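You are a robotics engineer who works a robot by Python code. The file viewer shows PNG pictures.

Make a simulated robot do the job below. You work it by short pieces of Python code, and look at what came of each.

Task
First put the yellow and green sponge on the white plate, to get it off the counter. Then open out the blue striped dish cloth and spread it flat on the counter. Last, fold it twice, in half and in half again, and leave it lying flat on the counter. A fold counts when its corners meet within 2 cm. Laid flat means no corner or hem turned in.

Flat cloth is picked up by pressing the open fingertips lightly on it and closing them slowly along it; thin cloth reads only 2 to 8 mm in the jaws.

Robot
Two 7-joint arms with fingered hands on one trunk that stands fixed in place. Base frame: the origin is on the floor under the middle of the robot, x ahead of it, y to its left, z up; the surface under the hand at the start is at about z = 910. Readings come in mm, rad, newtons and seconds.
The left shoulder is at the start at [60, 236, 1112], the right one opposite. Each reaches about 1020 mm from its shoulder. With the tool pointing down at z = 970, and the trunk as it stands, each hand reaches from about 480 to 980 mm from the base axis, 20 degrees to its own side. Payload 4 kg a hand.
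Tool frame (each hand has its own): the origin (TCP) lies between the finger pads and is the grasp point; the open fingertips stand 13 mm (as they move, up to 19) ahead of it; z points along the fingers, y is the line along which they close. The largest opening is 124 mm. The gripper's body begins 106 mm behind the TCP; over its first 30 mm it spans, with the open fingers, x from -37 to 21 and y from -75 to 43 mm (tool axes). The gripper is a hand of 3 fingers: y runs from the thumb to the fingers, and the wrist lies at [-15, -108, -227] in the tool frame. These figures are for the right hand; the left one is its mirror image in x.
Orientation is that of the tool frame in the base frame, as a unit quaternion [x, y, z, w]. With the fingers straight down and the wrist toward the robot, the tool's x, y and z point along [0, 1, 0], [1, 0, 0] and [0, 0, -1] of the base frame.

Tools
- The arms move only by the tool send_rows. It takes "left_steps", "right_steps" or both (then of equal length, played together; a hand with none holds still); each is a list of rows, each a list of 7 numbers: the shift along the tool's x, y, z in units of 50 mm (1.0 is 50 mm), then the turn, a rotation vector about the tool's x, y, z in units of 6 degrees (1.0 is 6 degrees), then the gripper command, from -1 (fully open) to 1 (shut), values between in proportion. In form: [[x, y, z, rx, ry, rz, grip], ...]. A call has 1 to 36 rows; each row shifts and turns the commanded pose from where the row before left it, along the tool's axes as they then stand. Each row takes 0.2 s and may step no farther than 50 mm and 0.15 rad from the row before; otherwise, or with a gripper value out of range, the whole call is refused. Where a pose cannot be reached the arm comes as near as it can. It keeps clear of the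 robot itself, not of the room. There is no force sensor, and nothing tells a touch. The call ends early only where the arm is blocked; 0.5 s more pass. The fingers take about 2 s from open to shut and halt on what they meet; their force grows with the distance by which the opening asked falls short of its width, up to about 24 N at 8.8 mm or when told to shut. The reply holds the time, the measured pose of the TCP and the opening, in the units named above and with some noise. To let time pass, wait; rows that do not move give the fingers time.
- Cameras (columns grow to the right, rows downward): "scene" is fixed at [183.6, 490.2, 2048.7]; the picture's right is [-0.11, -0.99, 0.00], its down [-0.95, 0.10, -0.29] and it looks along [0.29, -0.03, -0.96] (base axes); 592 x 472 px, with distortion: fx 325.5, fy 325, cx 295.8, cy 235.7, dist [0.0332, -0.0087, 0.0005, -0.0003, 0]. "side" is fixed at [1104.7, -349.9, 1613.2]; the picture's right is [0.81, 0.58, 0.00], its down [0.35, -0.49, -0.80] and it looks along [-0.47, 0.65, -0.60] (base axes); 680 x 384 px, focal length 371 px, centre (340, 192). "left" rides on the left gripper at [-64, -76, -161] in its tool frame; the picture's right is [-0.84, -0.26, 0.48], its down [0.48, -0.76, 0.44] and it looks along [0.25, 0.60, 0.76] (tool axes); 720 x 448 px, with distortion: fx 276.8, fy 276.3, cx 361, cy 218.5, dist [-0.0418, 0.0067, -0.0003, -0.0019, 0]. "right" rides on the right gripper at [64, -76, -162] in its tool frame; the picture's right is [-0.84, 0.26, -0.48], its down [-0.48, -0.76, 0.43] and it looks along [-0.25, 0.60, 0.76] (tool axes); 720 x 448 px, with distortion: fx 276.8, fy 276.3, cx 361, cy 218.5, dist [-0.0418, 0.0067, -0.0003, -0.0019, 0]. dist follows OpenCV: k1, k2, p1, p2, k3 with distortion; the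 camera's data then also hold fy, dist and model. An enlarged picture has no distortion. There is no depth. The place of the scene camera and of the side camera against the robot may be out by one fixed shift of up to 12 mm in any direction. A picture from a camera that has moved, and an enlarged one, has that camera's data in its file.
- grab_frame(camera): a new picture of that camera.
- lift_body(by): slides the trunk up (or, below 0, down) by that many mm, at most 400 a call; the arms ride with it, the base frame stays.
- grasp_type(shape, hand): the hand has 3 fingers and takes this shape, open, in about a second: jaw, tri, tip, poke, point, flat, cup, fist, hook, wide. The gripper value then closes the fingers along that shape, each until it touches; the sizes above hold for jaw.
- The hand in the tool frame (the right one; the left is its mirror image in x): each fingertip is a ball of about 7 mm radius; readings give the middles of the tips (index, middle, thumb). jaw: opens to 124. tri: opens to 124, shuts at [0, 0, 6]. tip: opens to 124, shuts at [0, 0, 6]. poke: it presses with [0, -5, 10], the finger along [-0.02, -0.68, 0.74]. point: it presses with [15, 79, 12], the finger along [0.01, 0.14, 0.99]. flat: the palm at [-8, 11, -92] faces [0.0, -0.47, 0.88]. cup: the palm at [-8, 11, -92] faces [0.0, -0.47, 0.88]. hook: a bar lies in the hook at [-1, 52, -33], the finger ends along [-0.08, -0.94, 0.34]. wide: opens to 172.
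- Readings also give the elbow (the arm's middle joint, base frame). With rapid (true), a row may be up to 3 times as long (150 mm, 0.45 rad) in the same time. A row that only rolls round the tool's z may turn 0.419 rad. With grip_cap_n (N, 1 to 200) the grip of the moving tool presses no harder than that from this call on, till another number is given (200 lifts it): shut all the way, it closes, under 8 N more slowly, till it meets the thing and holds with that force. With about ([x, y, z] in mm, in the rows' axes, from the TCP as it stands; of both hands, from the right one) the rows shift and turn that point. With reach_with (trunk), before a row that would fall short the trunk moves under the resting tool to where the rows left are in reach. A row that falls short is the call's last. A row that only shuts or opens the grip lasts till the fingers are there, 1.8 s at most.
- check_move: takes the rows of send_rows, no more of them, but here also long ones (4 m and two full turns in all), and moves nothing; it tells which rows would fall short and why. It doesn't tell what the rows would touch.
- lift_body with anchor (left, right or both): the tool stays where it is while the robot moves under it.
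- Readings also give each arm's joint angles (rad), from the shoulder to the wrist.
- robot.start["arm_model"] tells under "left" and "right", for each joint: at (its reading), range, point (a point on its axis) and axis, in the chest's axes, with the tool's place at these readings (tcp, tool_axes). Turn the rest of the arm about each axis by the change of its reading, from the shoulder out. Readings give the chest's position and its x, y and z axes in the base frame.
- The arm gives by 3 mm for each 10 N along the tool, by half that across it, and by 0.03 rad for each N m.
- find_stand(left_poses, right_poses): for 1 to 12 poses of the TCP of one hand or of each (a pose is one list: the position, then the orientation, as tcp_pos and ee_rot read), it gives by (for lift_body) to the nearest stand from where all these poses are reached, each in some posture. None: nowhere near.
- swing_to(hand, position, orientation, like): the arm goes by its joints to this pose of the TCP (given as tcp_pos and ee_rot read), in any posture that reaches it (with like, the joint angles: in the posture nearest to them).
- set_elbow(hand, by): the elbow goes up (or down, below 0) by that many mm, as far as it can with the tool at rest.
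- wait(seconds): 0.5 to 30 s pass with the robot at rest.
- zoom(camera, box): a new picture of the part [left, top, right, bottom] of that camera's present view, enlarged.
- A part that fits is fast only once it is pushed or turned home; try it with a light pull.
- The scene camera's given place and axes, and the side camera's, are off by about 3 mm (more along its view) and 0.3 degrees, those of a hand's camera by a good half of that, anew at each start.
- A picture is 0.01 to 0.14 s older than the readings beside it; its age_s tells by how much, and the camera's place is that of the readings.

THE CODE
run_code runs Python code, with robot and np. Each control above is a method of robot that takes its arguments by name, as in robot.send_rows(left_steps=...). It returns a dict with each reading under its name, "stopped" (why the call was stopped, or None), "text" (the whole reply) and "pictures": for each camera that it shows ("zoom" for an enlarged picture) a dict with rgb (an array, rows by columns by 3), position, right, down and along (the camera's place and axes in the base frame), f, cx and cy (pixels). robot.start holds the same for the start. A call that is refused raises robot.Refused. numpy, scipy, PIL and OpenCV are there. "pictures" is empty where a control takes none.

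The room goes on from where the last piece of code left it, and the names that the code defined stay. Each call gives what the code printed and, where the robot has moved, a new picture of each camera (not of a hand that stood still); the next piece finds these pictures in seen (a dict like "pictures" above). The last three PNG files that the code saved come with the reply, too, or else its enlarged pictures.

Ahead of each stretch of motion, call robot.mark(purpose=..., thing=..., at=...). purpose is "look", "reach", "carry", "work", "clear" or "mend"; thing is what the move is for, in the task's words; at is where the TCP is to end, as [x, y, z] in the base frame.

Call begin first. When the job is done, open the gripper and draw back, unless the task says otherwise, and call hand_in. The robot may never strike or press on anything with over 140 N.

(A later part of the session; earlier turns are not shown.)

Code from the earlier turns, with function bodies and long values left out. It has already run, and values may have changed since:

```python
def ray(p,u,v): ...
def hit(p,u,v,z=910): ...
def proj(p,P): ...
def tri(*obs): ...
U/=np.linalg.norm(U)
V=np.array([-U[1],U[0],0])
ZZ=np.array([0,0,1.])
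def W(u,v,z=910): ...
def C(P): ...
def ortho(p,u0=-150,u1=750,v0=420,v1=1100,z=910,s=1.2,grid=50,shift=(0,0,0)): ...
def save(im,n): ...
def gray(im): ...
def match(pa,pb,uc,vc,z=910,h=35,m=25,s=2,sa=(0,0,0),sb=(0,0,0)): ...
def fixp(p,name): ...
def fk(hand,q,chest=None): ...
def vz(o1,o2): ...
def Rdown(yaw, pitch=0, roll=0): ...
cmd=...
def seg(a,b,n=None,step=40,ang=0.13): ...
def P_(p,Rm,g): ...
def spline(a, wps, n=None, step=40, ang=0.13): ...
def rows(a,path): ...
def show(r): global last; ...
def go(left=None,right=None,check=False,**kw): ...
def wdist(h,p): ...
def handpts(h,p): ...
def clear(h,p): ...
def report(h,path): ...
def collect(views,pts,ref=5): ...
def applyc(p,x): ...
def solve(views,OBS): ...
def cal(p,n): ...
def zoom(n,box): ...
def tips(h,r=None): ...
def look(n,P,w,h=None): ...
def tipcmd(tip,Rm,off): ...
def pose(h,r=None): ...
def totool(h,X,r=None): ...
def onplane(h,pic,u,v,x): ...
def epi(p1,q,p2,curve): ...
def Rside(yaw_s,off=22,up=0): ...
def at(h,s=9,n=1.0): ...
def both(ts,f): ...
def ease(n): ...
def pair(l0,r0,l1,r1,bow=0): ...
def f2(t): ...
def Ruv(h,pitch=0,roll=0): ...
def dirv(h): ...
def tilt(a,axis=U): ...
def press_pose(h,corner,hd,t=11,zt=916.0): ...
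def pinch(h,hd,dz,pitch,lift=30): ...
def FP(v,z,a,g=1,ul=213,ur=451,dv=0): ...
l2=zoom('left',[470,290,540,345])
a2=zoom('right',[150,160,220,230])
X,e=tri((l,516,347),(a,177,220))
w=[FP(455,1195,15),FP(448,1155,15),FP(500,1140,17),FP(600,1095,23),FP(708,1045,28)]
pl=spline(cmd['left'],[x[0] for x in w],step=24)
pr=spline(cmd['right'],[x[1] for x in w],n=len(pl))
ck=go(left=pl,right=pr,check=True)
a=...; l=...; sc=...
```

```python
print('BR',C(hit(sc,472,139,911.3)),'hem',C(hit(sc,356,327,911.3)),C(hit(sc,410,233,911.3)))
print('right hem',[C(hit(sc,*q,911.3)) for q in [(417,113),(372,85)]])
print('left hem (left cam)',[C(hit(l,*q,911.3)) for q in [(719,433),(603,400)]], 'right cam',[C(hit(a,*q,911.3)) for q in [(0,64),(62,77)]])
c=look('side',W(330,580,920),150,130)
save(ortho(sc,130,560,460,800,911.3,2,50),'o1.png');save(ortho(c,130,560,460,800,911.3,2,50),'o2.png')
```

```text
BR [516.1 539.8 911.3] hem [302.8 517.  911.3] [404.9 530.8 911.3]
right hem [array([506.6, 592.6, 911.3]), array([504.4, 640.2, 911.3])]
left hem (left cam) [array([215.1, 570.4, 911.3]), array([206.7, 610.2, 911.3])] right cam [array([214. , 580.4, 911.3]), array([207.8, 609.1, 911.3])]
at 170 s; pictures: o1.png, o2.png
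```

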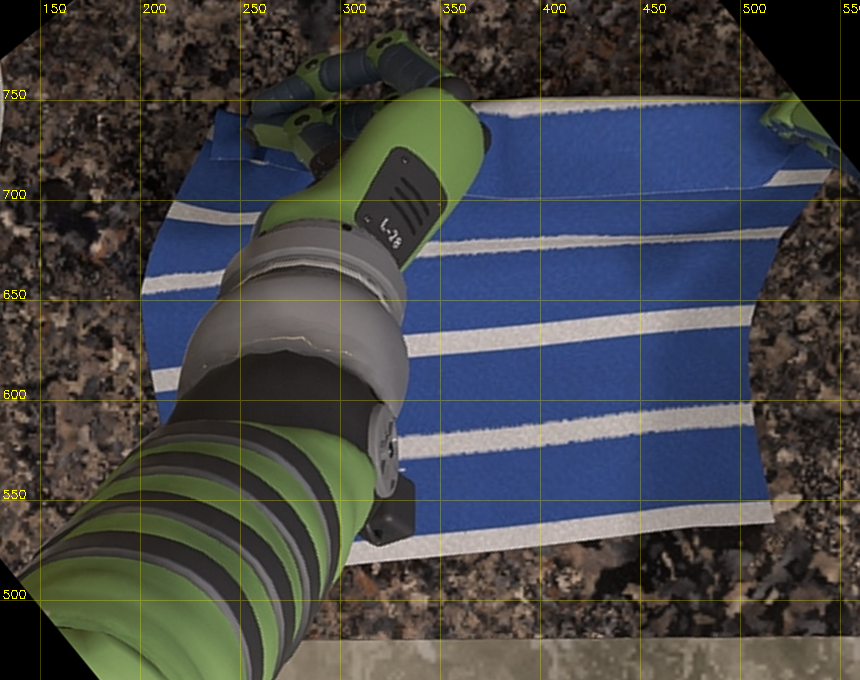

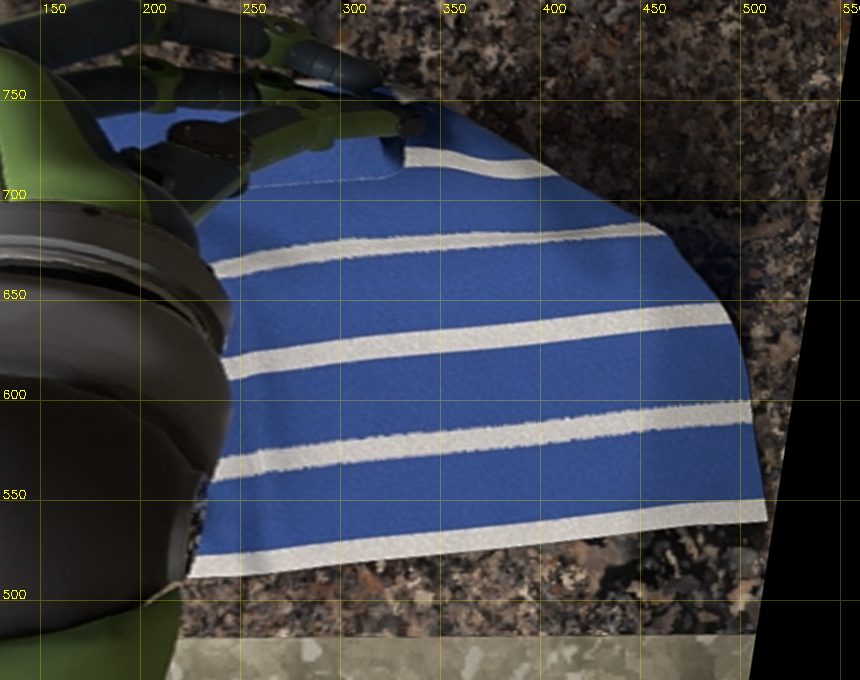

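```python
ang=5.7;e1=dirv(ang);e2=dirv(ang+90)
BL,BR=W(217.5,510.5,0),W(515,540,0)
TLt=BL+33*e1+20*e2;TRt=BR-31.5*e1+33.8*e2;print(C(TLt),C(TRt))
eL=W(-1,-1,1.5);eR=W(-1,-1.5,2)
def FB(x,z,a,sp=3.5):
    return (P_(TLt+x*e2-sp*e1+[0,0,z]-eL,tilt(a,e1)@Ruv(45+ang,-3),1),P_(TRt+x*e2+sp*e1+[0,0,z]-eR,tilt(a,e1)@Ruv(135+ang,-3),1))
w=[FB(112,1043,22),FB(70,1004,14),FB(26,960,6)]
pl=spline(cmd['left'],[x[0] for x in w],n=13);pr=spline(cmd['right'],[x[1] for x in w],n=13)
report('right',pr)
ck=go(left=pl,right=pr,check=True)
if 'every row is in reach' in ck['text']:
    r=go(left=pl,right=pr)
    c=look('side',W(370,580,920),170,130);l=zoom('left',[300,0,720,448]);a=zoom('right',[0,0,420,448])
```

```text
[248.4 533.7   0. ] [480.3 570.5   0. ]
right 13 rows; wrist max 773 {'kettle': 121, 'handle': 157, 'switch': 116, 'shelf': 268}
every row is in reach
left fingertips at the last pose, as now bent (base frame): [[569.0, 213.0, 955.0], [571.0, 229.0, 955.0], [565.0, 220.0, 953.0]]
right fingertips at the last pose, as now bent (base frame): [[754.0, 82.0, 956.0], [771.0, 85.0, 958.0], [765.0, 71.0, 954.0]]
left uvz [243.4 557.8 958.8] err [ 0.1 -2.4  0.3] aerr 0.2 g 1.00 gap 0.0 [[-7.1, -0.1, 3.6], [9.0, 3.0, 4.6], [0.9, -4.3, 6.1]] q [-0.496, 0.382, -0.412, 2.258, -1.892, 0.358, 1.902]
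right uvz [481.4 595.1 962.3] err [-0.8 -3.2  4.3] aerr 0.2 g 1.00 gap 0.5 [[8.0, 6.2, 3.5], [-8.6, 8.1, 4.3], [-1.4, -4.8, 6.7]] q [-0.073, 1.244, 0.609, 0.803, -0.298, 1.077, -1.29]
t 173.4 stopped None chest [2.9, 0.7, 1112.2]
at 174 s; pictures: scene, right, left, side, 362_zoom.png, 363_zoom.png, 364_zoom.png
```

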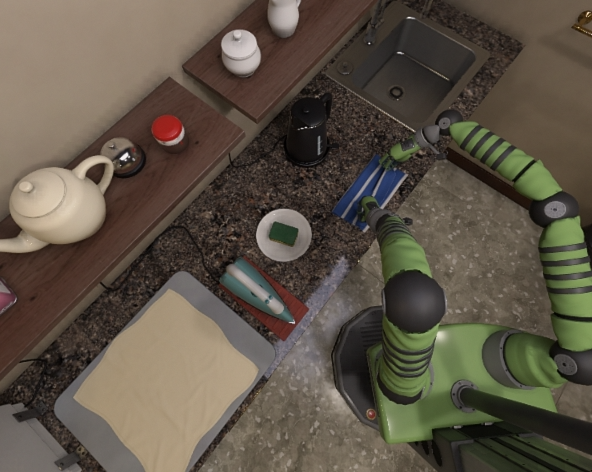

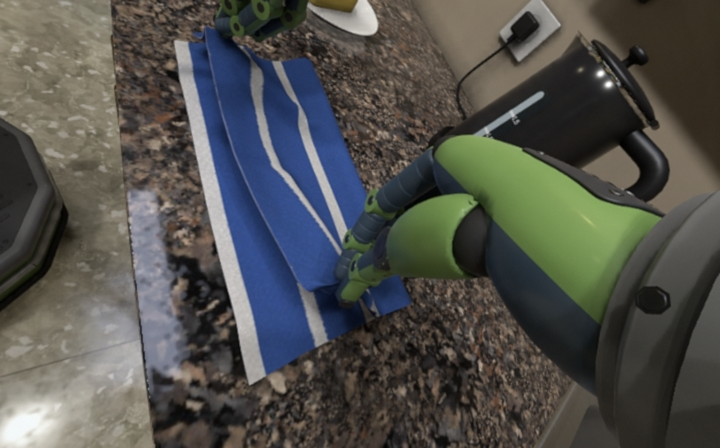

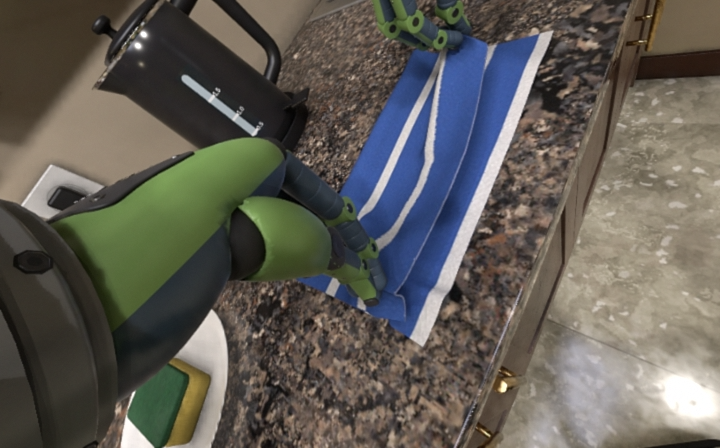

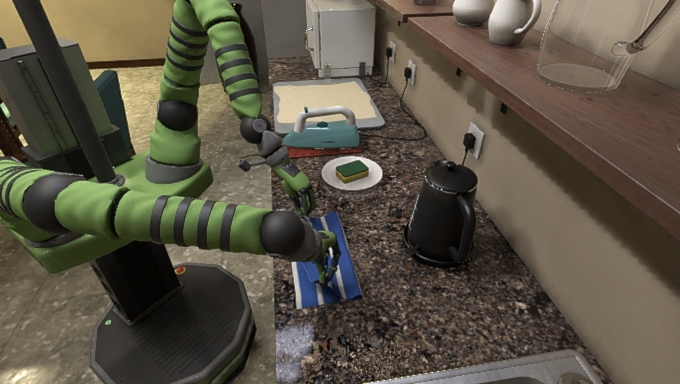

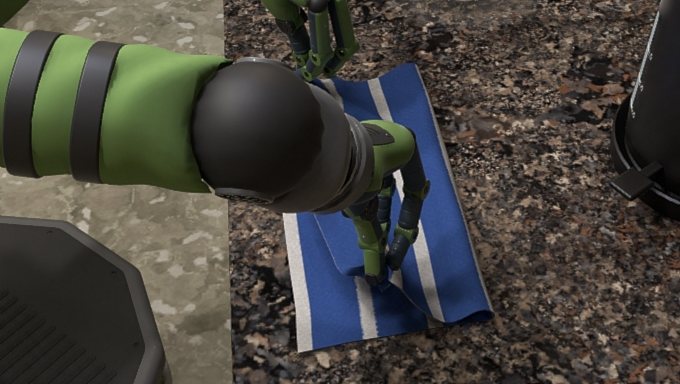

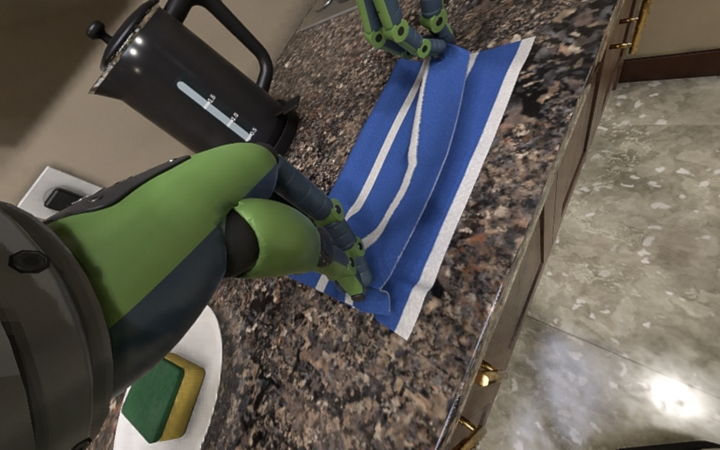

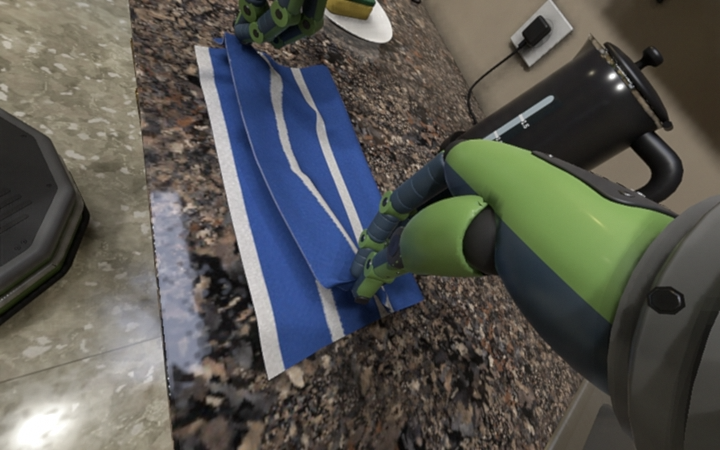

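```python
BL=hit(l,408,340,911.3);BR=hit(a,268,380,911.3);print(C(BL),C(BR),C(hit(l,534,37,911.3)),C(hit(a,195,46,911.3)),C(hit(c,299,352,911.3)))
e1=(BR-BL)/np.linalg.norm(BR-BL);e2=np.cross(ZZ,e1);print(np.linalg.norm(BR-BL),np.degrees(np.arctan2(e1@V,e1@U)))
def CF(X): return np.array([(X-BL)@e1,(X-BL)@e2,X[2]])
print('fold right',CF(hit(c,493,315,916)),'fold left',CF(hit(c,415,64,916)))
print('stripe93 top right',CF(hit(c,437,318,913)),'left',CF(hit(c,373,82,914)),CF(hit(a,296,69,914)),CF(hit(l,321,290,914)))
X,e=tri((l,412,165),(a,297,172));print('stripe44 mid',CF(X),e)
for q in [(458,125),(440,180),(415,235)]:
    X,e,_=epi(l,q,a,[(226,45),(232,80),(243,120),(262,175),(285,220),(305,260),(322,283)]);print('hem',CF(X),e)
for q in [(397,135),(372,185)]:
    X,e,_=epi(l,q,a,[(296,69),(303,95),(320,125),(326,155),(345,195),(358,230)]);print('stripe93',CF(X),e)
print('TCP',CF(pose('left')[0]),CF(pose('right')[0]))
```

```text
[222.9 524.1 911.3] [518.7 530.4 911.3] [522.4 534.4 911.3] [224.  523.2 911.3] [516.5 533.1 911.3]
295.91666576834234 1.2275821870095964
fold right [289.9 152.  916. ] fold left [-16.2 143.2 916. ]
stripe93 top right [282.9 109.7 913. ] left [  1.1  99.  914. ] [ -1.6  97.7 914. ] [ -4.   96.9 914. ]
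stripe44 mid [143.2  59.2 919. ] [1.1, 1.1]
hem [158.8  11.9 957.5] [0.0, 0.0]
hem [123.2  18.4 934.9] [0.0, 0.0]
hem [ 70.9  13.8 943.4] [0.0, 0.0]
stripe93 [199.5 120.6 891.8] [0.8, 0.8]
stripe93 [115.3  96.6 917.5] [0.0, 0.0]
TCP [ 21.3  33.3 958.8] [260.   65.4 962.3]
at 174 s; pictures: none, as the robot has not moved
```

```python
ang=1.6;e1=dirv(ang);e2=dirv(ang+90);BL=W(223.3,523.7,0)
def CW(a,b,z): return BL*[1,1,0]+a*e1+b*e2+ZZ*z
eL=W(0,-2,1.5);eR=W(-1,-3,3.5)
def FC(al,bl,ar,br,z,a): return (P_(CW(al,bl,z)-eL,tilt(a,e1)@Ruv(45+ang,-3),1),P_(CW(ar,br,z)-eR,tilt(a,e1)@Ruv(135+ang,-3),1))
w=[FC(27,26,265,43,952,3),FC(31,21,266,35,938,1),FC(32,20,265,34,929,0)]
pl=spline(cmd['left'],[x[0] for x in w],n=8);pr=spline(cmd['right'],[x[1] for x in w],n=8)
report('right',pr)
r=go(left=pl,right=pr);print([CF(t) for t in tips('left')],[CF(t) for t in tips('right')])
c=look('side',W(370,580,920),170,130);l=look('left',pose('left')[0],300);a=look('right',pose('right')[0],300)
```

```text
right 8 rows; wrist max 741 {'kettle': 214, 'handle': 249, 'switch': 168, 'shelf': 330}
left uvz [254.4 546.2 928.1] err [-0.3 -0.4  0.6] aerr 0.4 g 1.00 gap 0.0 [[-7.1, -0.1, 3.6], [9.0, 3.0, 4.6], [0.9, -4.3, 6.1]] q [-0.421, 0.445, -0.377, 2.227, -1.96, 0.229, 1.943]
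right uvz [487.1 566.  928.4] err [-1.2 -2.1  2.9] aerr 0.4 g 1.00 gap 0.5 [[8.0, 6.2, 3.5], [-8.6, 8.1, 4.3], [-1.4, -4.8, 6.7]] q [-0.042, 1.222, 0.572, 0.908, -0.347, 1.042, -1.173]
t 176.0 stopped None chest [3.3, -0.3, 1111.8]
[array([ 36.6,  16.4, 924.5]), array([ 27.4,  30. , 923.4]), array([ 27.9,  19. , 922.2])] [array([255. ,  33.5, 924.5]), array([265.5,  46.5, 923.7]), array([269.5,  32.2, 922. ])]
at 176 s; pictures: scene, right, left, side, 368_zoom.png, 370_zoom.png, 372_zoom.png
```

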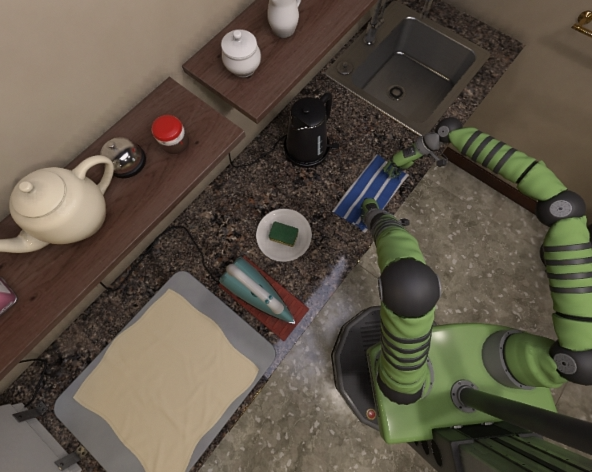

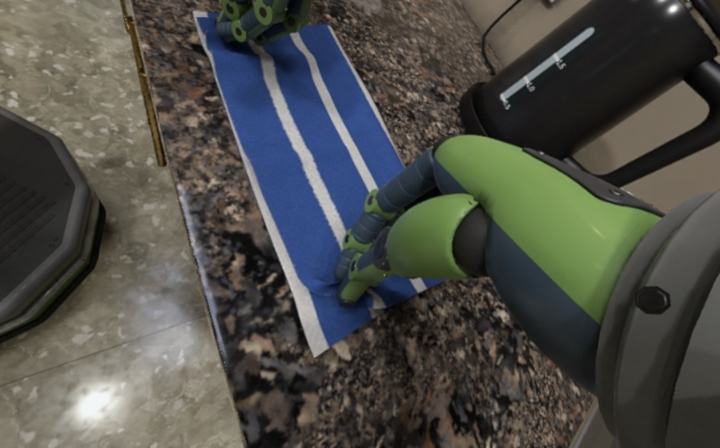

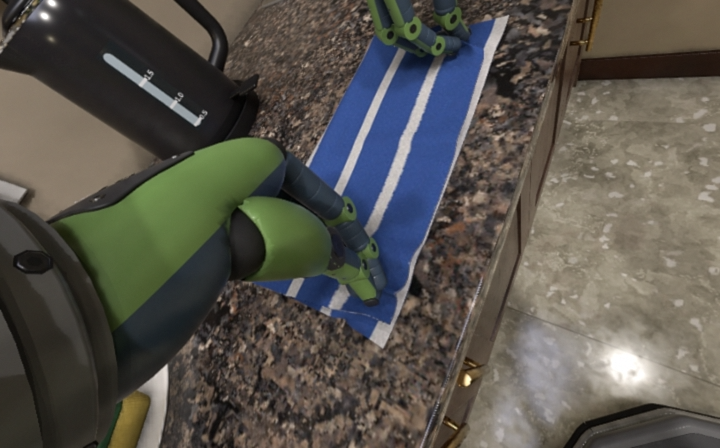

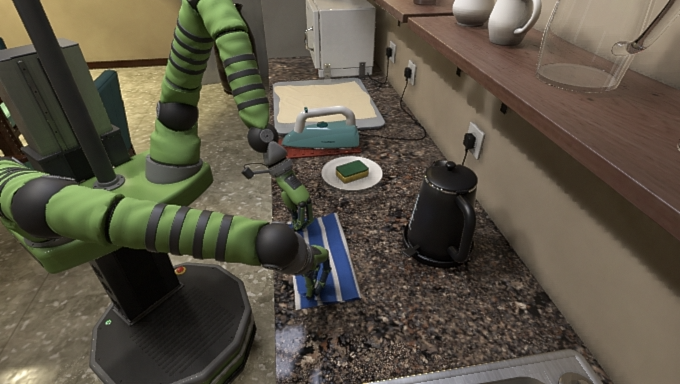

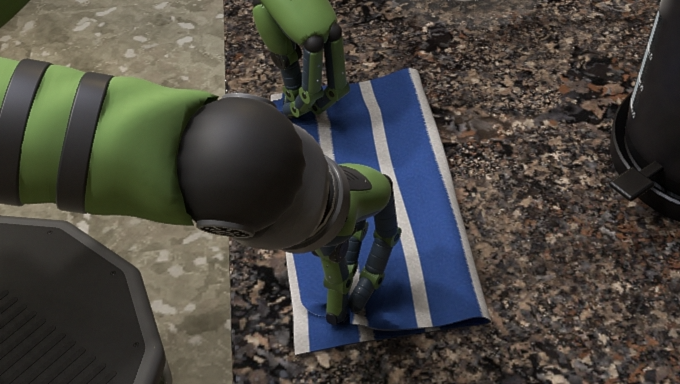

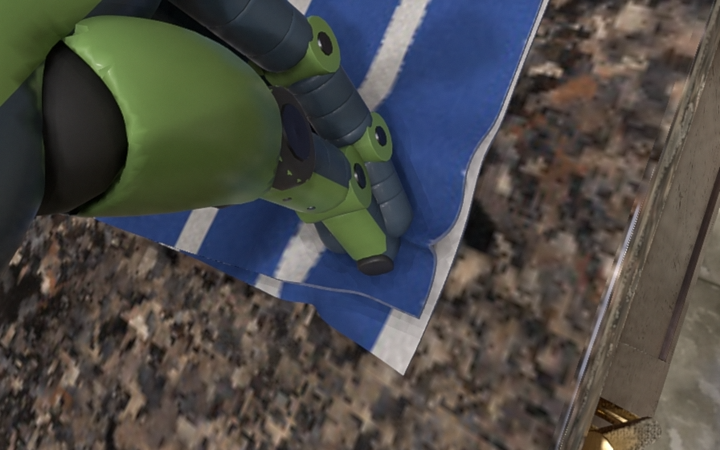

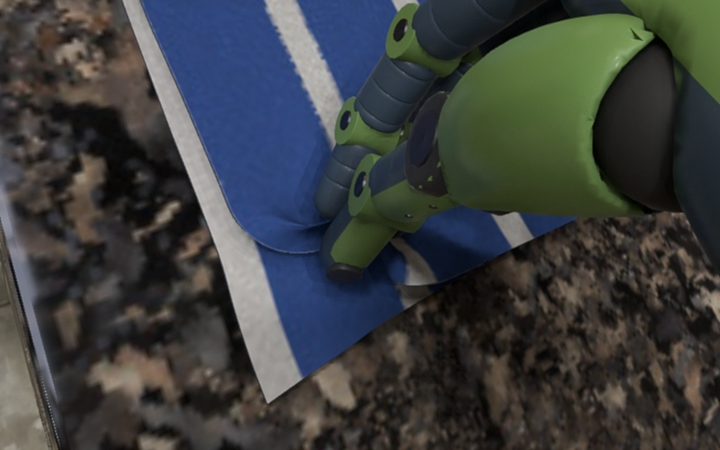

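```python
print('bottom corners',CF(hit(l,403,376,911.3)),CF(hit(a,268,403,911.3)),'left flap tip',CF(hit(l,420,318,913)))
print('top hem',CF(hit(a,230,215,914)),CF(hit(a,160,50,914)),'bottom hem',CF(hit(a,215,255,911.3)),CF(hit(a,140,45,911.3)))
a2=look('right',pose('right')[0]-[0,0,12],110);c2=look('side',pose('right')[0]-[0,0,10],45);l2=look('left',pose('right')[0]-[0,0,10],90)
```

```text
bottom corners [ -1.8   0.1 911.3] [297.8  -1.5 911.3] left flap tip [ 14.2   0.7 913. ]
top hem [248.8   5.5 914. ] [196.2   3.1 914. ] bottom hem [257.4  -1.4 911.3] [192.3  -1.  911.3]
at 176 s; pictures: 375_zoom.png, 377_zoom.png, 379_zoom.png
```

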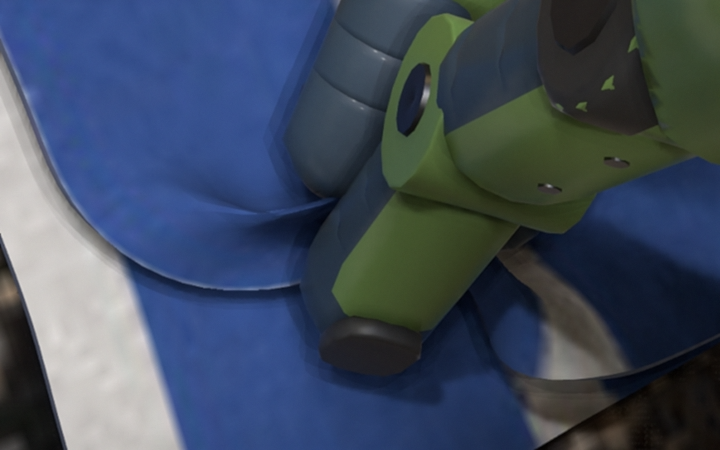

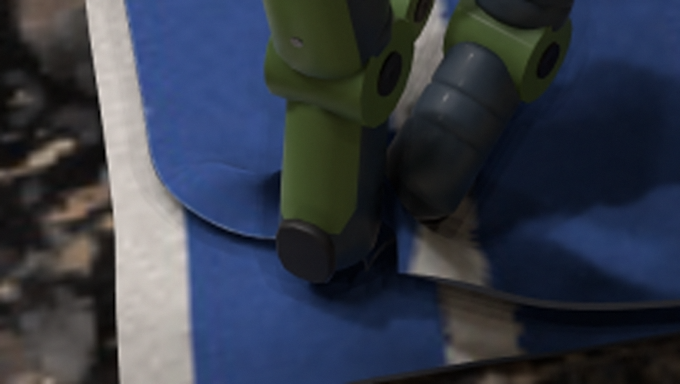

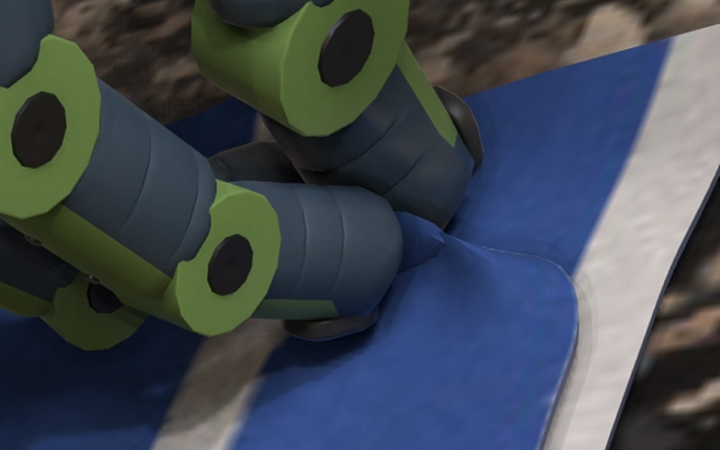

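```python
l0,r0=cmd['left'],cmd['right']
GS=0.32   # gap about 42, tips about 57 apart
dl=dirv(45+ang);dr=dirv(135+ang)
l1=P_(l0[0]+dl*4+[0,0,1],l0[1],0.8);r1=P_(r0[0]+dr*2+[0,0,1],r0[1],0.8)
Rl_=Ruv(22+ang,-1.5);Rr_=Ruv(135+ang,-1.5)
l2_=P_(CW(21,7,0)+dirv(22+ang)*28.5+[0,0,942]-eL,Rl_,GS);r2_=P_(CW(277,24,0)+dr*28.5+[0,0,950]-eR,Rr_,GS)
robot.mark(purpose='clear',thing='blue striped dish cloth, let go of the first fold',at=[float(x) for x in l2_[0]])
pl=seg(l0,l1,n=3)+[l1]+spline(l1,[P_(l1[0]+[0,0,13],l1[1],0.7),l2_],n=6)
pr=seg(r0,r1,n=3)+[r1]+spline(r1,[P_(r1[0]+[0,0,13],r1[1],0.7),r2_],n=6)
r=go(left=pl,right=pr);print([CF(t) for t in tips('left')],[CF(t) for t in tips('right')])
c=look('side',CW(270,30,915),60);l=look('left',CW(25,20,915),240);a=look('right',CW(270,30,915),240)
```

```text
left uvz [270.  543.4 940.7] err [-0.2 -1.3  0.2] aerr 0.5 g 0.32 gap 42.4 [[-7.6, 27.4, 5.1], [9.4, 28.5, 5.4], [0.2, -29.3, 8.1]] q [-0.26, 0.412, -0.253, 2.173, -2.105, 0.014, 1.672]
right uvz [478.  577.7 949.1] err [-1.8 -0.3  2.6] aerr 0.2 g 0.32 gap 42.2 [[8.4, 27.9, 5.2], [-8.5, 28.7, 4.9], [-0.2, -28.9, 7.3]] q [-0.065, 1.22, 0.588, 0.866, -0.332, 1.072, -1.169]
t 178.5 stopped None chest [3.4, -0.1, 1111.8]
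[array([ 75.4,  21.6, 934.9]), array([ 69.9,  37.8, 934.7]), array([ 19.9,   7.4, 933.3])] [array([230.6,  60.5, 943.1]), array([241.9,  73.1, 943.4]), array([276.9,  26.5, 942.6])]
at 179 s; pictures: scene, right, left, side, 382_zoom.png, 384_zoom.png, 386_zoom.png
```

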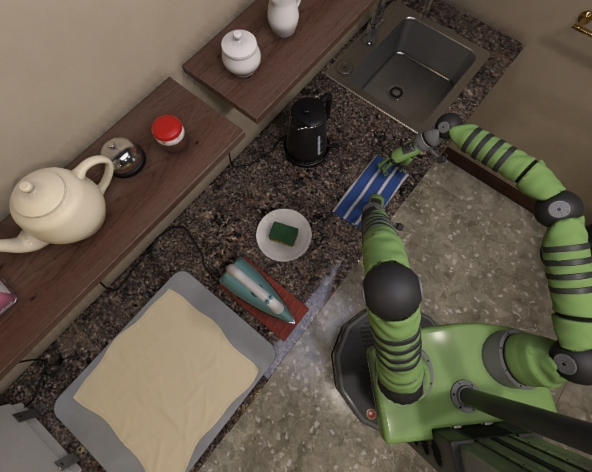

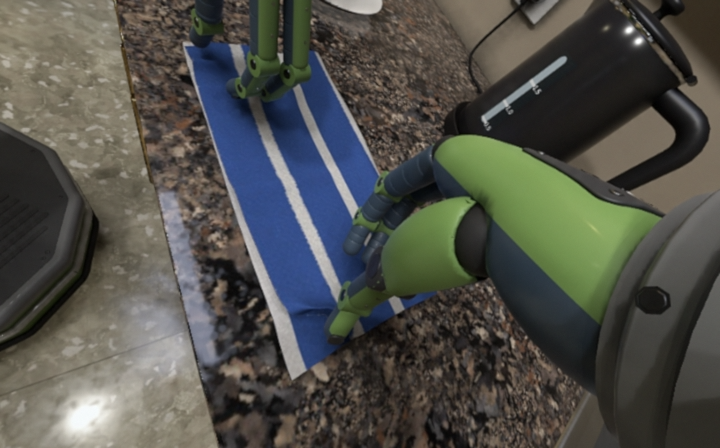

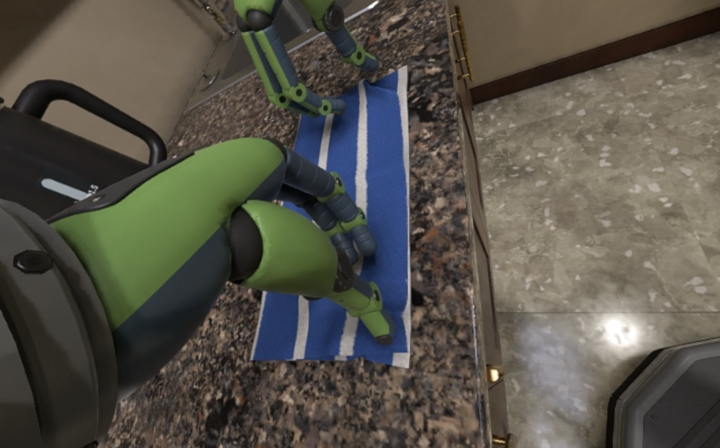

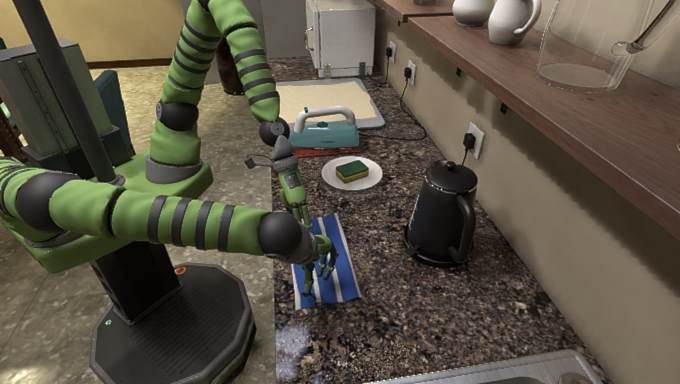

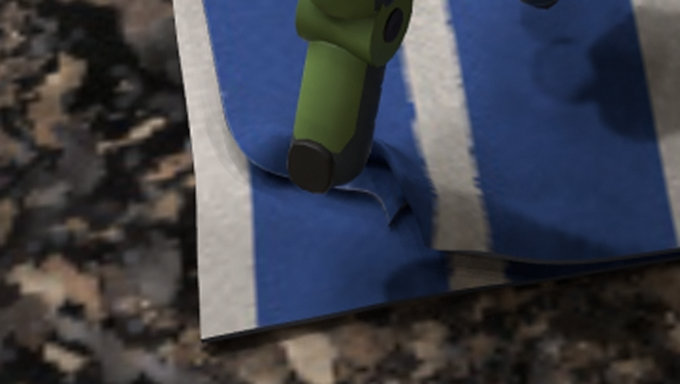

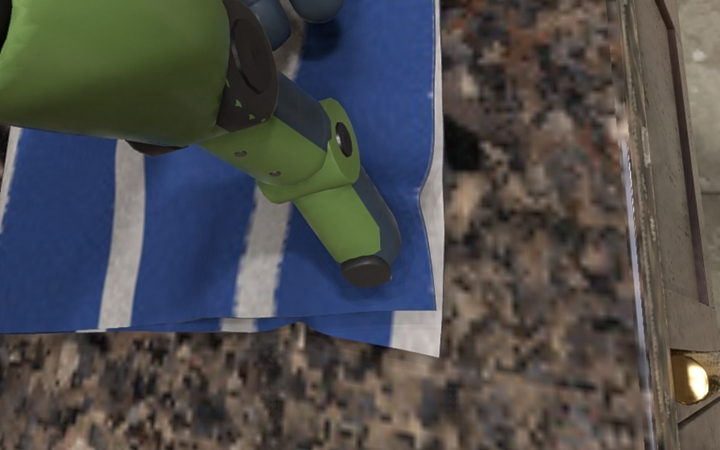

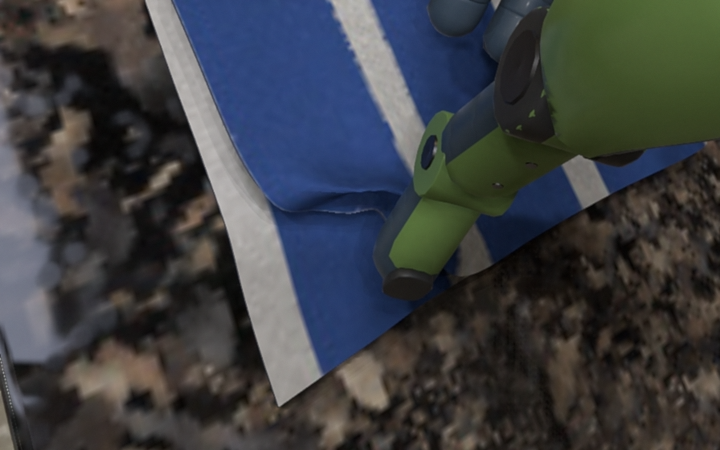

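```python
print('left tip',CF(hit(l,436,310,912.5)),'bottom',CF(hit(l,439,357,911.3)),'right bottom',CF(hit(a,280,407,911.3)))
c2=look('side',CW(272,30,915),26);l2=look('left',CW(272,30,915),60);s2=look('scene',CW(272,30,915),24)
```

```text
left tip [  6.8   1.5 912.5] bottom [ -2.5   1.4 911.3] right bottom [297.7  -1.6 911.3]
at 179 s; pictures: 389_zoom.png, 391_zoom.png, 393_zoom.png
```

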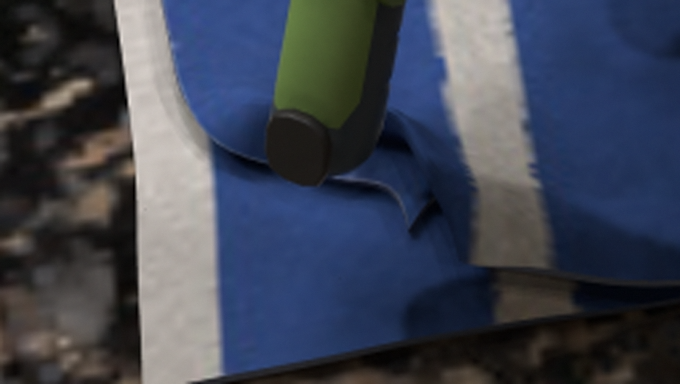

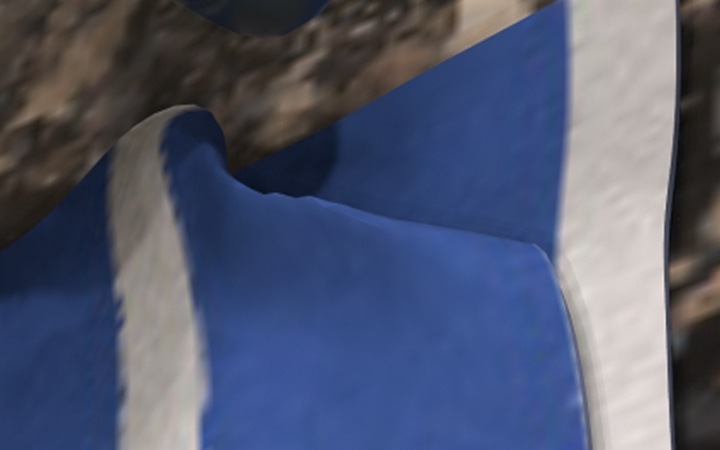

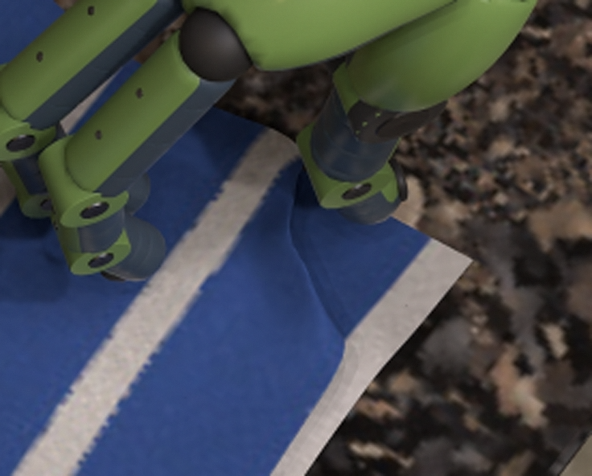

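```python
for z in (912.5,915,918): print(z,'tip',CF(hit(c2,412,236,z)),'valley',CF(hit(c2,435,205,z)),'hem',CF(hit(c2,380,188,z)))
X,e=tri((c2,472,265),(l2,200,106),(s2,297,148));print('stripe end',CF(X),e)
ridge=[(345,342),(325,300),(303,265),(291,230),(293,190),(297,160)]
for q in [(535,245),(450,228),(380,213),(310,198),(265,192),(228,165)]:
    X,e,_=epi(l2,q,s2,ridge);print('ridge',CF(X),e)
for q in [(290,212),(330,212),(365,212),(385,215)]:
    X,e,_=epi(a,q,c2,[(215,145),(245,160),(300,175),(350,181),(380,188),(400,205),(412,236)]);print('hem',CF(X),e)
```

```text
912.5 tip [276.9  37.5 912.5] valley [272.2  41.4 912.5] hem [267.9  34.  912.5]
915 tip [278.8  37.4 915. ] valley [274.1  41.2 915. ] hem [269.8  33.9 915. ]
918 tip [281.   37.2 918. ] valley [276.4  41.1 918. ] hem [272.1  33.8 918. ]
stripe end [290.5  44.8 922.3] [0.2, 0.1, 0.2]
ridge [259.1  11.  916. ] [0.0, 0.0]
ridge [262.6  18.6 918.6] [0.0, 0.0]
ridge [262.5  23.7 923. ] [0.0, 0.0]
ridge [265.3  30.  925.3] [0.0, 0.0]
ridge [267.8  34.1 926.3] [0.3, 0.3]
ridge [262.9  33.8 933.7] [0.5, 0.5]
hem [260.7  12.8 917. ] [0.0, 0.0]
hem [264.5  23.1 913.6] [0.0, 0.0]
hem [268.   31.  914.6] [0.0, 0.0]
hem [270.9  36.4 912.4] [0.1, 0.1]
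at 179 s; pictures: none, as the robot has not moved
```

```python
def thumbpose(h,a,b,z,hd,pitch,g,ty,tz,e):
    Rm=Ruv(hd+ang,pitch);return P_(CW(a,b,z)-Rm@np.array([0,ty,tz])-e,Rm,g)
eL=pose('left')[0]-cmd['left'][0];eL[2]=2.0;eR=pose('right')[0]-cmd['right'][0];eR[2]=3.0
r1=thumbpose('right',282,31,930,118,-0.95,GS,-28.9,7.3,eR);r2=thumbpose('right',277,36.5,922,118,-0.95,GS,-28.9,7.3,eR);r3=thumbpose('right',275,38.5,917.3,118,-0.95,GS,-28.9,7.3,eR)
l1=thumbpose('left',15,8.5,926,18,-1.55,GS,-29.3,8.1,eL);l3=thumbpose('left',15,8.5,917.0,18,-1.55,GS,-29.3,8.1,eL)
robot.mark(purpose='work',thing='blue striped dish cloth, smooth the corners of the first fold',at=[float(x) for x in r3[0]])
pr=seg(cmd['right'],r1,n=3)+seg(r1,r2,n=2)+seg(r2,r3,n=3);pl=seg(cmd['left'],l1,n=4)+seg(l1,l3,n=4)
r=go(left=pl,right=pr);print([CF(t) for t in tips('left')],[CF(t) for t in tips('right')])
c=look('side',CW(272,35,915),36);l=look('left',CW(272,35,915),70);a=look('right',CW(270,35,915),160)
```

```text
left uvz [266.  542.3 925.2] err [-0.  -1.6  2.9] aerr 0.5 g 0.32 gap 42.4 [[-7.6, 27.4, 5.1], [9.4, 28.5, 5.4], [1.0, -30.0, 7.0]] q [-0.07, 0.429, -0.07, 2.176, -2.152, 0.031, 1.609]
right uvz [483.8 593.5 924.6] err [-0.8 -1.9  3.5] aerr 0.2 g 0.32 gap 42.6 [[8.4, 27.9, 5.2], [-8.5, 28.7, 4.9], [-0.8, -29.9, 6.8]] q [-0.08, 1.192, 0.489, 0.969, -0.332, 0.82, -0.899]
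t 180.7 stopped None chest [3.0, -0.3, 1111.9]
[array([ 71.5,  18.7, 919.3]), array([ 67.2,  35.2, 919.1]), array([ 14.2,   8.9, 919. ])] [array([241.9,  83.1, 918.8]), array([256.4,  91.8, 919.1]), array([277.1,  36.4, 918.4])]
at 181 s; pictures: scene, right, left, side, 396_zoom.png, 398_zoom.png, 400_zoom.png
```

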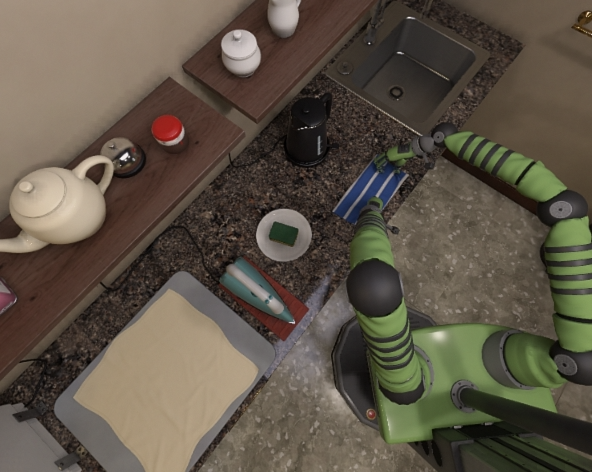

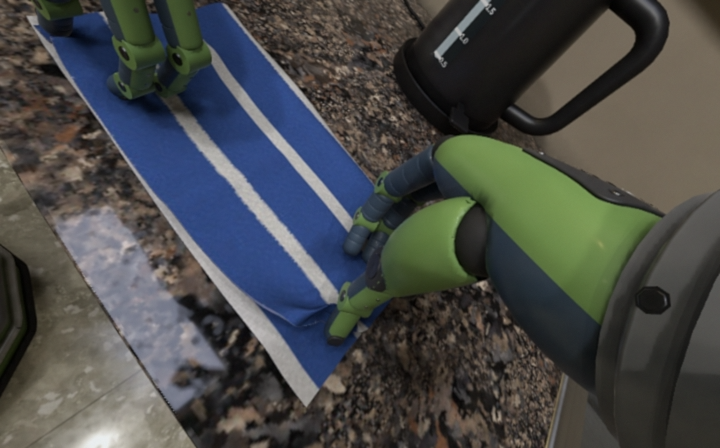

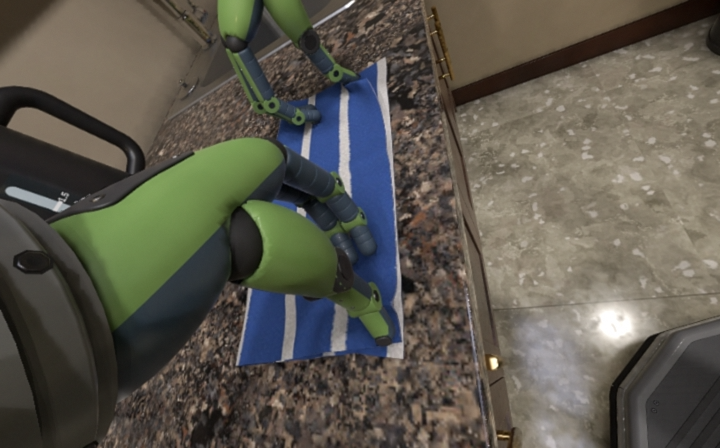

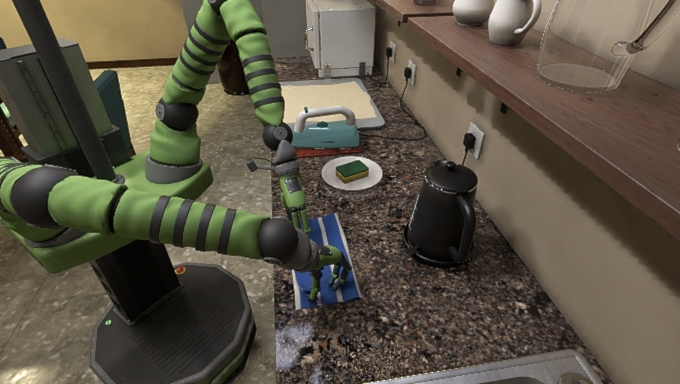

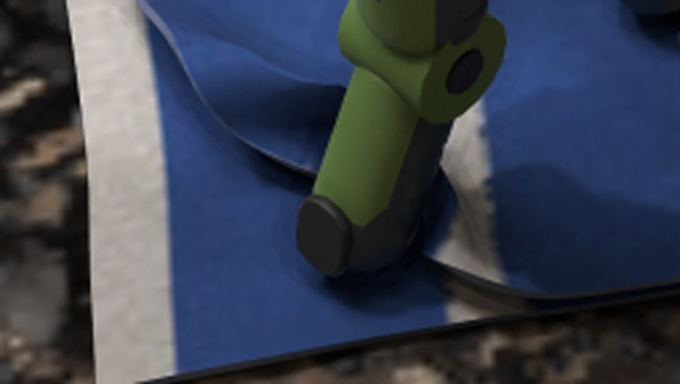

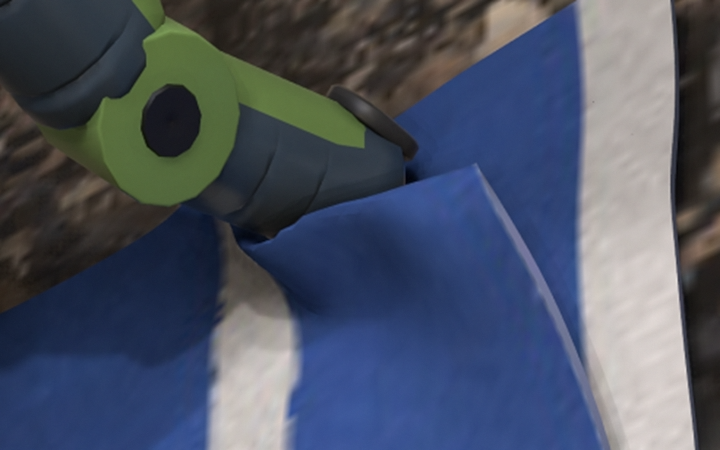

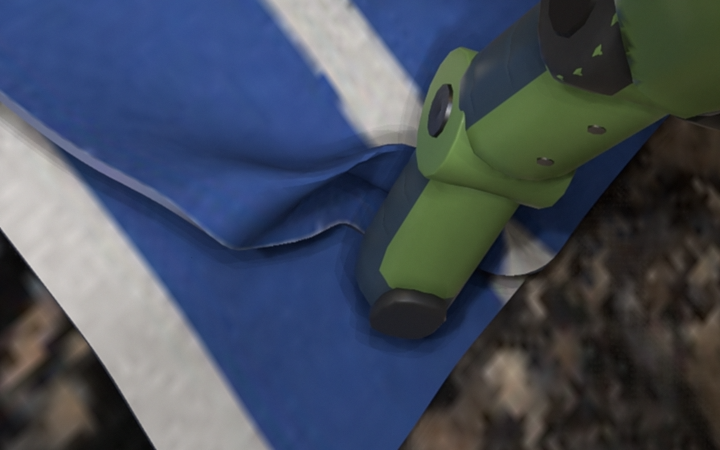

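```python
def stroke_pose(h,hd,dist,g,pitch,dz):
    c0=cmd[h];return P_(c0[0]-dirv(hd+ang)*dist/2+[0,0,dz],Ruv(hd+ang,pitch),g)
l0=P_(cmd['left'][0]-[0,0,0.3],Ruv(18+ang,-0.6),GS);r0=P_(cmd['right'][0]-[0,0,0.2],Ruv(118+ang,-0.2),GS)
l1=stroke_pose('left',18,10,GS-10/62,0.0,-0.7);r1=stroke_pose('right',118,14,GS-14/62,0.3,-0.7)
r=go(left=[l0]+seg(l0,l1,n=4),right=[r0]+seg(r0,r1,n=4));print([CF(t) for t in tips('left')],[CF(t) for t in tips('right')])
c=look('side',CW(275,30,915),36);l=look('left',CW(15,20,915),200);a=look('right',CW(272,30,915),160)
```

```text
left uvz [261.8 542.2 926.2] err [ 0.5 -0.   4.6] aerr 0.3 g 0.16 gap 51.3 [[-7.9, 32.8, 5.9], [7.7, 33.2, 4.9], [-1.1, -34.3, 6.8]] q [0.094, 0.419, 0.101, 2.199, -2.204, 0.08, 1.62]
right uvz [486.9 588.9 924.8] err [-1.1 -0.4  4.4] aerr 0.2 g 0.09 gap 57.0 [[7.8, 34.8, 5.4], [-8.8, 34.5, 5.6], [-0.1, -38.3, 6.6]] q [-0.051, 1.175, 0.504, 1.012, -0.323, 0.789, -0.918]
t 182.3 stopped None chest [2.8, -0.3, 1111.9]
[array([ 72.6,  20. , 920.2]), array([ 68.2,  34.9, 921.2]), array([  6.7,   5.7, 919.6])] [array([242.2,  84.9, 919.5]), array([257. ,  92.4, 919.4]), array([283.4,  24. , 918. ])]
at 182 s; pictures: scene, right, left, side, 404_zoom.png, 406_zoom.png, 408_zoom.png
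```

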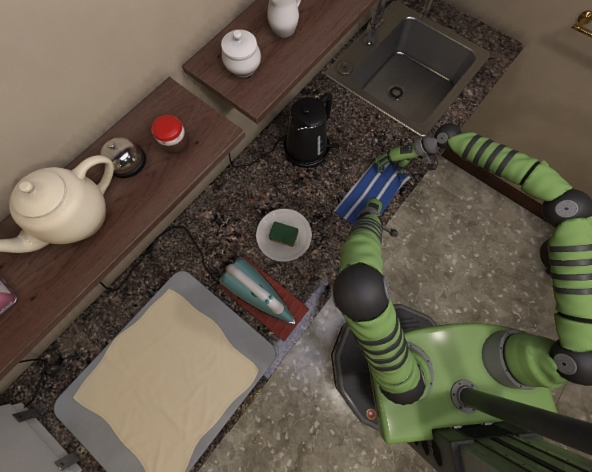

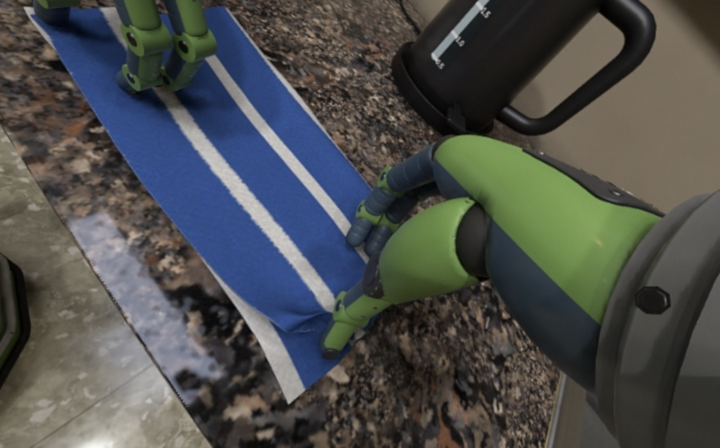

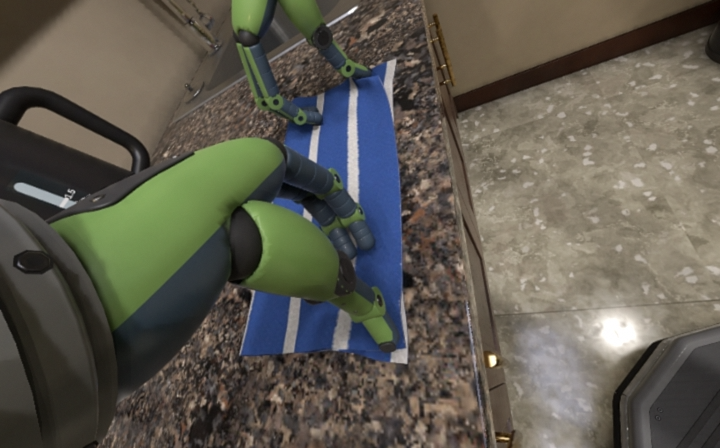

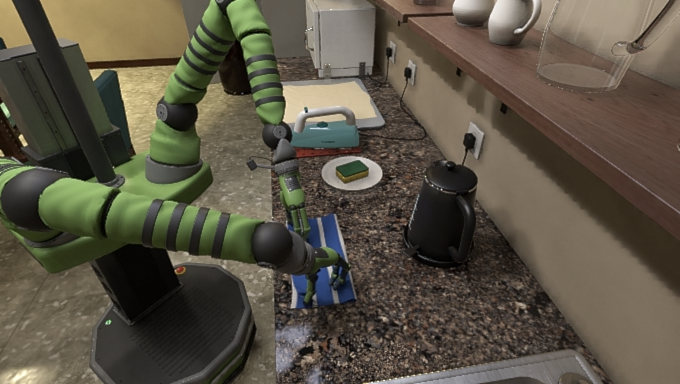

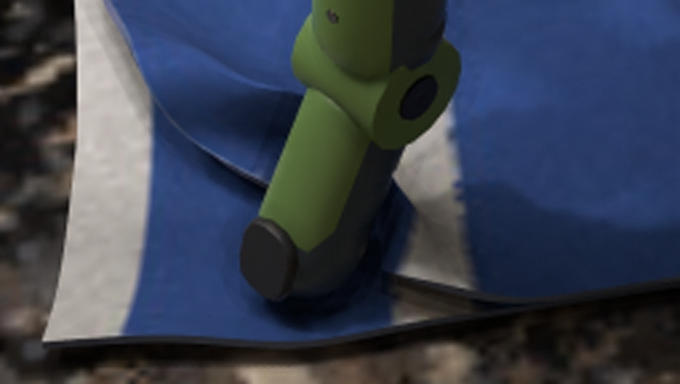

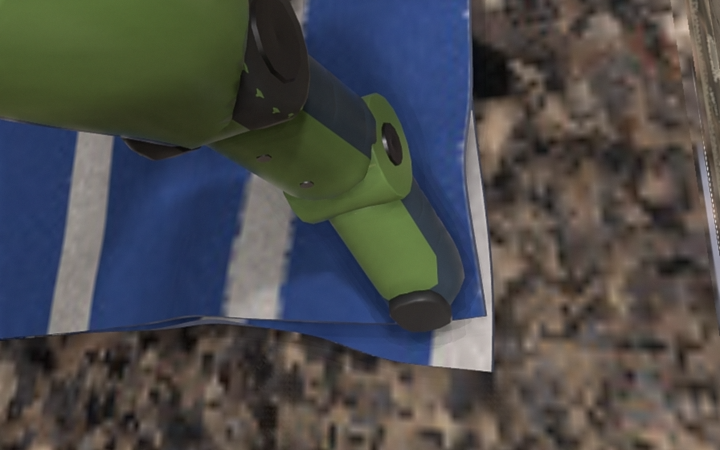

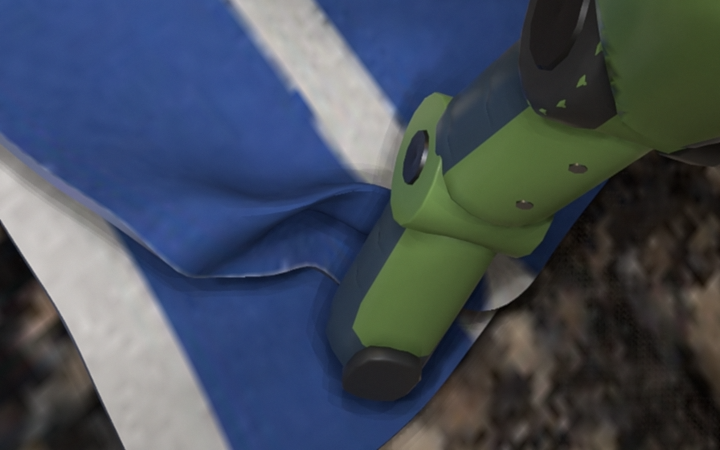

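```python
GP=0.8
l0,r0=cmd['left'],cmd['right']
eL=np.array([0,-1,2.0]);eR=np.array([-1.5,0,3.0])
lp=thumbpose('left',236,100,945,5,18,GP,-13,7.5,eL)
rp=thumbpose('right',290,16,950,118,10,GP,-13,7.5,eR)
pl=[P_(l0[0]+[0,0,8],l0[1],l0[2])];pl+=spline(pl[0],[P_(l0[0]+e1*30+e2*15+[0,0,40],Ruv(15,5),0.4),P_(lp[0]-e1*40+[0,0,18],lp[1],GP),lp],n=11)
pr=[P_(r0[0]+[0,0,8],r0[1],r0[2])];pr+=spline(pr[0],[P_(r0[0]+[0,0,28]-e2*6,Ruv(118+ang,4),0.3),rp],n=7)
report('left',pl)
ck=go(left=pl,right=pr,check=True)
if 'every row is in reach' in ck['text']:
    robot.mark(purpose='mend',thing='blue striped dish cloth, bunched corner of the first fold',at=[float(x) for x in lp[0]-[0,0,27]])
    r=go(left=pl,right=pr);print([CF(t) for t in tips('left')],[CF(t) for t in tips('right')])
    c=look('side',CW(278,28,915),36);l=look('left',CW(275,30,915),130);a=look('right',CW(275,30,915),160)
```

```text
left 12 rows; wrist max 593 {'kettle': 165, 'handle': 219, 'switch': 145, 'shelf': 267}
every row is in reach
left fingertips at the last pose, as now bent (base frame): [[797.0, 85.0, 961.0], [807.0, 98.0, 961.0], [752.0, 130.0, 938.0]]
right fingertips at the last pose, as now bent (base frame): [[754.0, 66.0, 961.0], [771.0, 61.0, 961.0], [743.0, -5.0, 947.0]]
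left uvz [464.9 631.4 957. ] err [-0.8 -0.8  2.8] aerr 0.3 g 0.80 gap 13.4 [[-7.7, 13.8, 4.7], [8.8, 12.8, 4.9], [0.3, -14.1, 7.7]] q [0.225, 0.787, 0.361, 1.611, -2.342, -0.105, 1.496]
right uvz [506.7 557.7 959.6] err [-1.4 -1.2  3. ] aerr 0.4 g 0.80 gap 12.7 [[8.6, 12.9, 4.9], [-8.2, 13.3, 5.3], [-0.1, -14.1, 7.7]] q [0.138, 1.072, 0.648, 1.208, -0.244, 0.681, -1.04]
t 185.3 stopped None chest [4.2, -0.6, 1113.1]
[array([259.7,  94.4, 956.7]), array([257.4, 110.8, 956.2]), array([233.5, 100.3, 945.4])] [array([270.4,  34. , 956.9]), array([285. ,  42.3, 956.6]), array([290.3,  15. , 949.6])]
at 185 s; pictures: scene, right, left, side, 413_zoom.png, 415_zoom.png, 417_zoom.png
```

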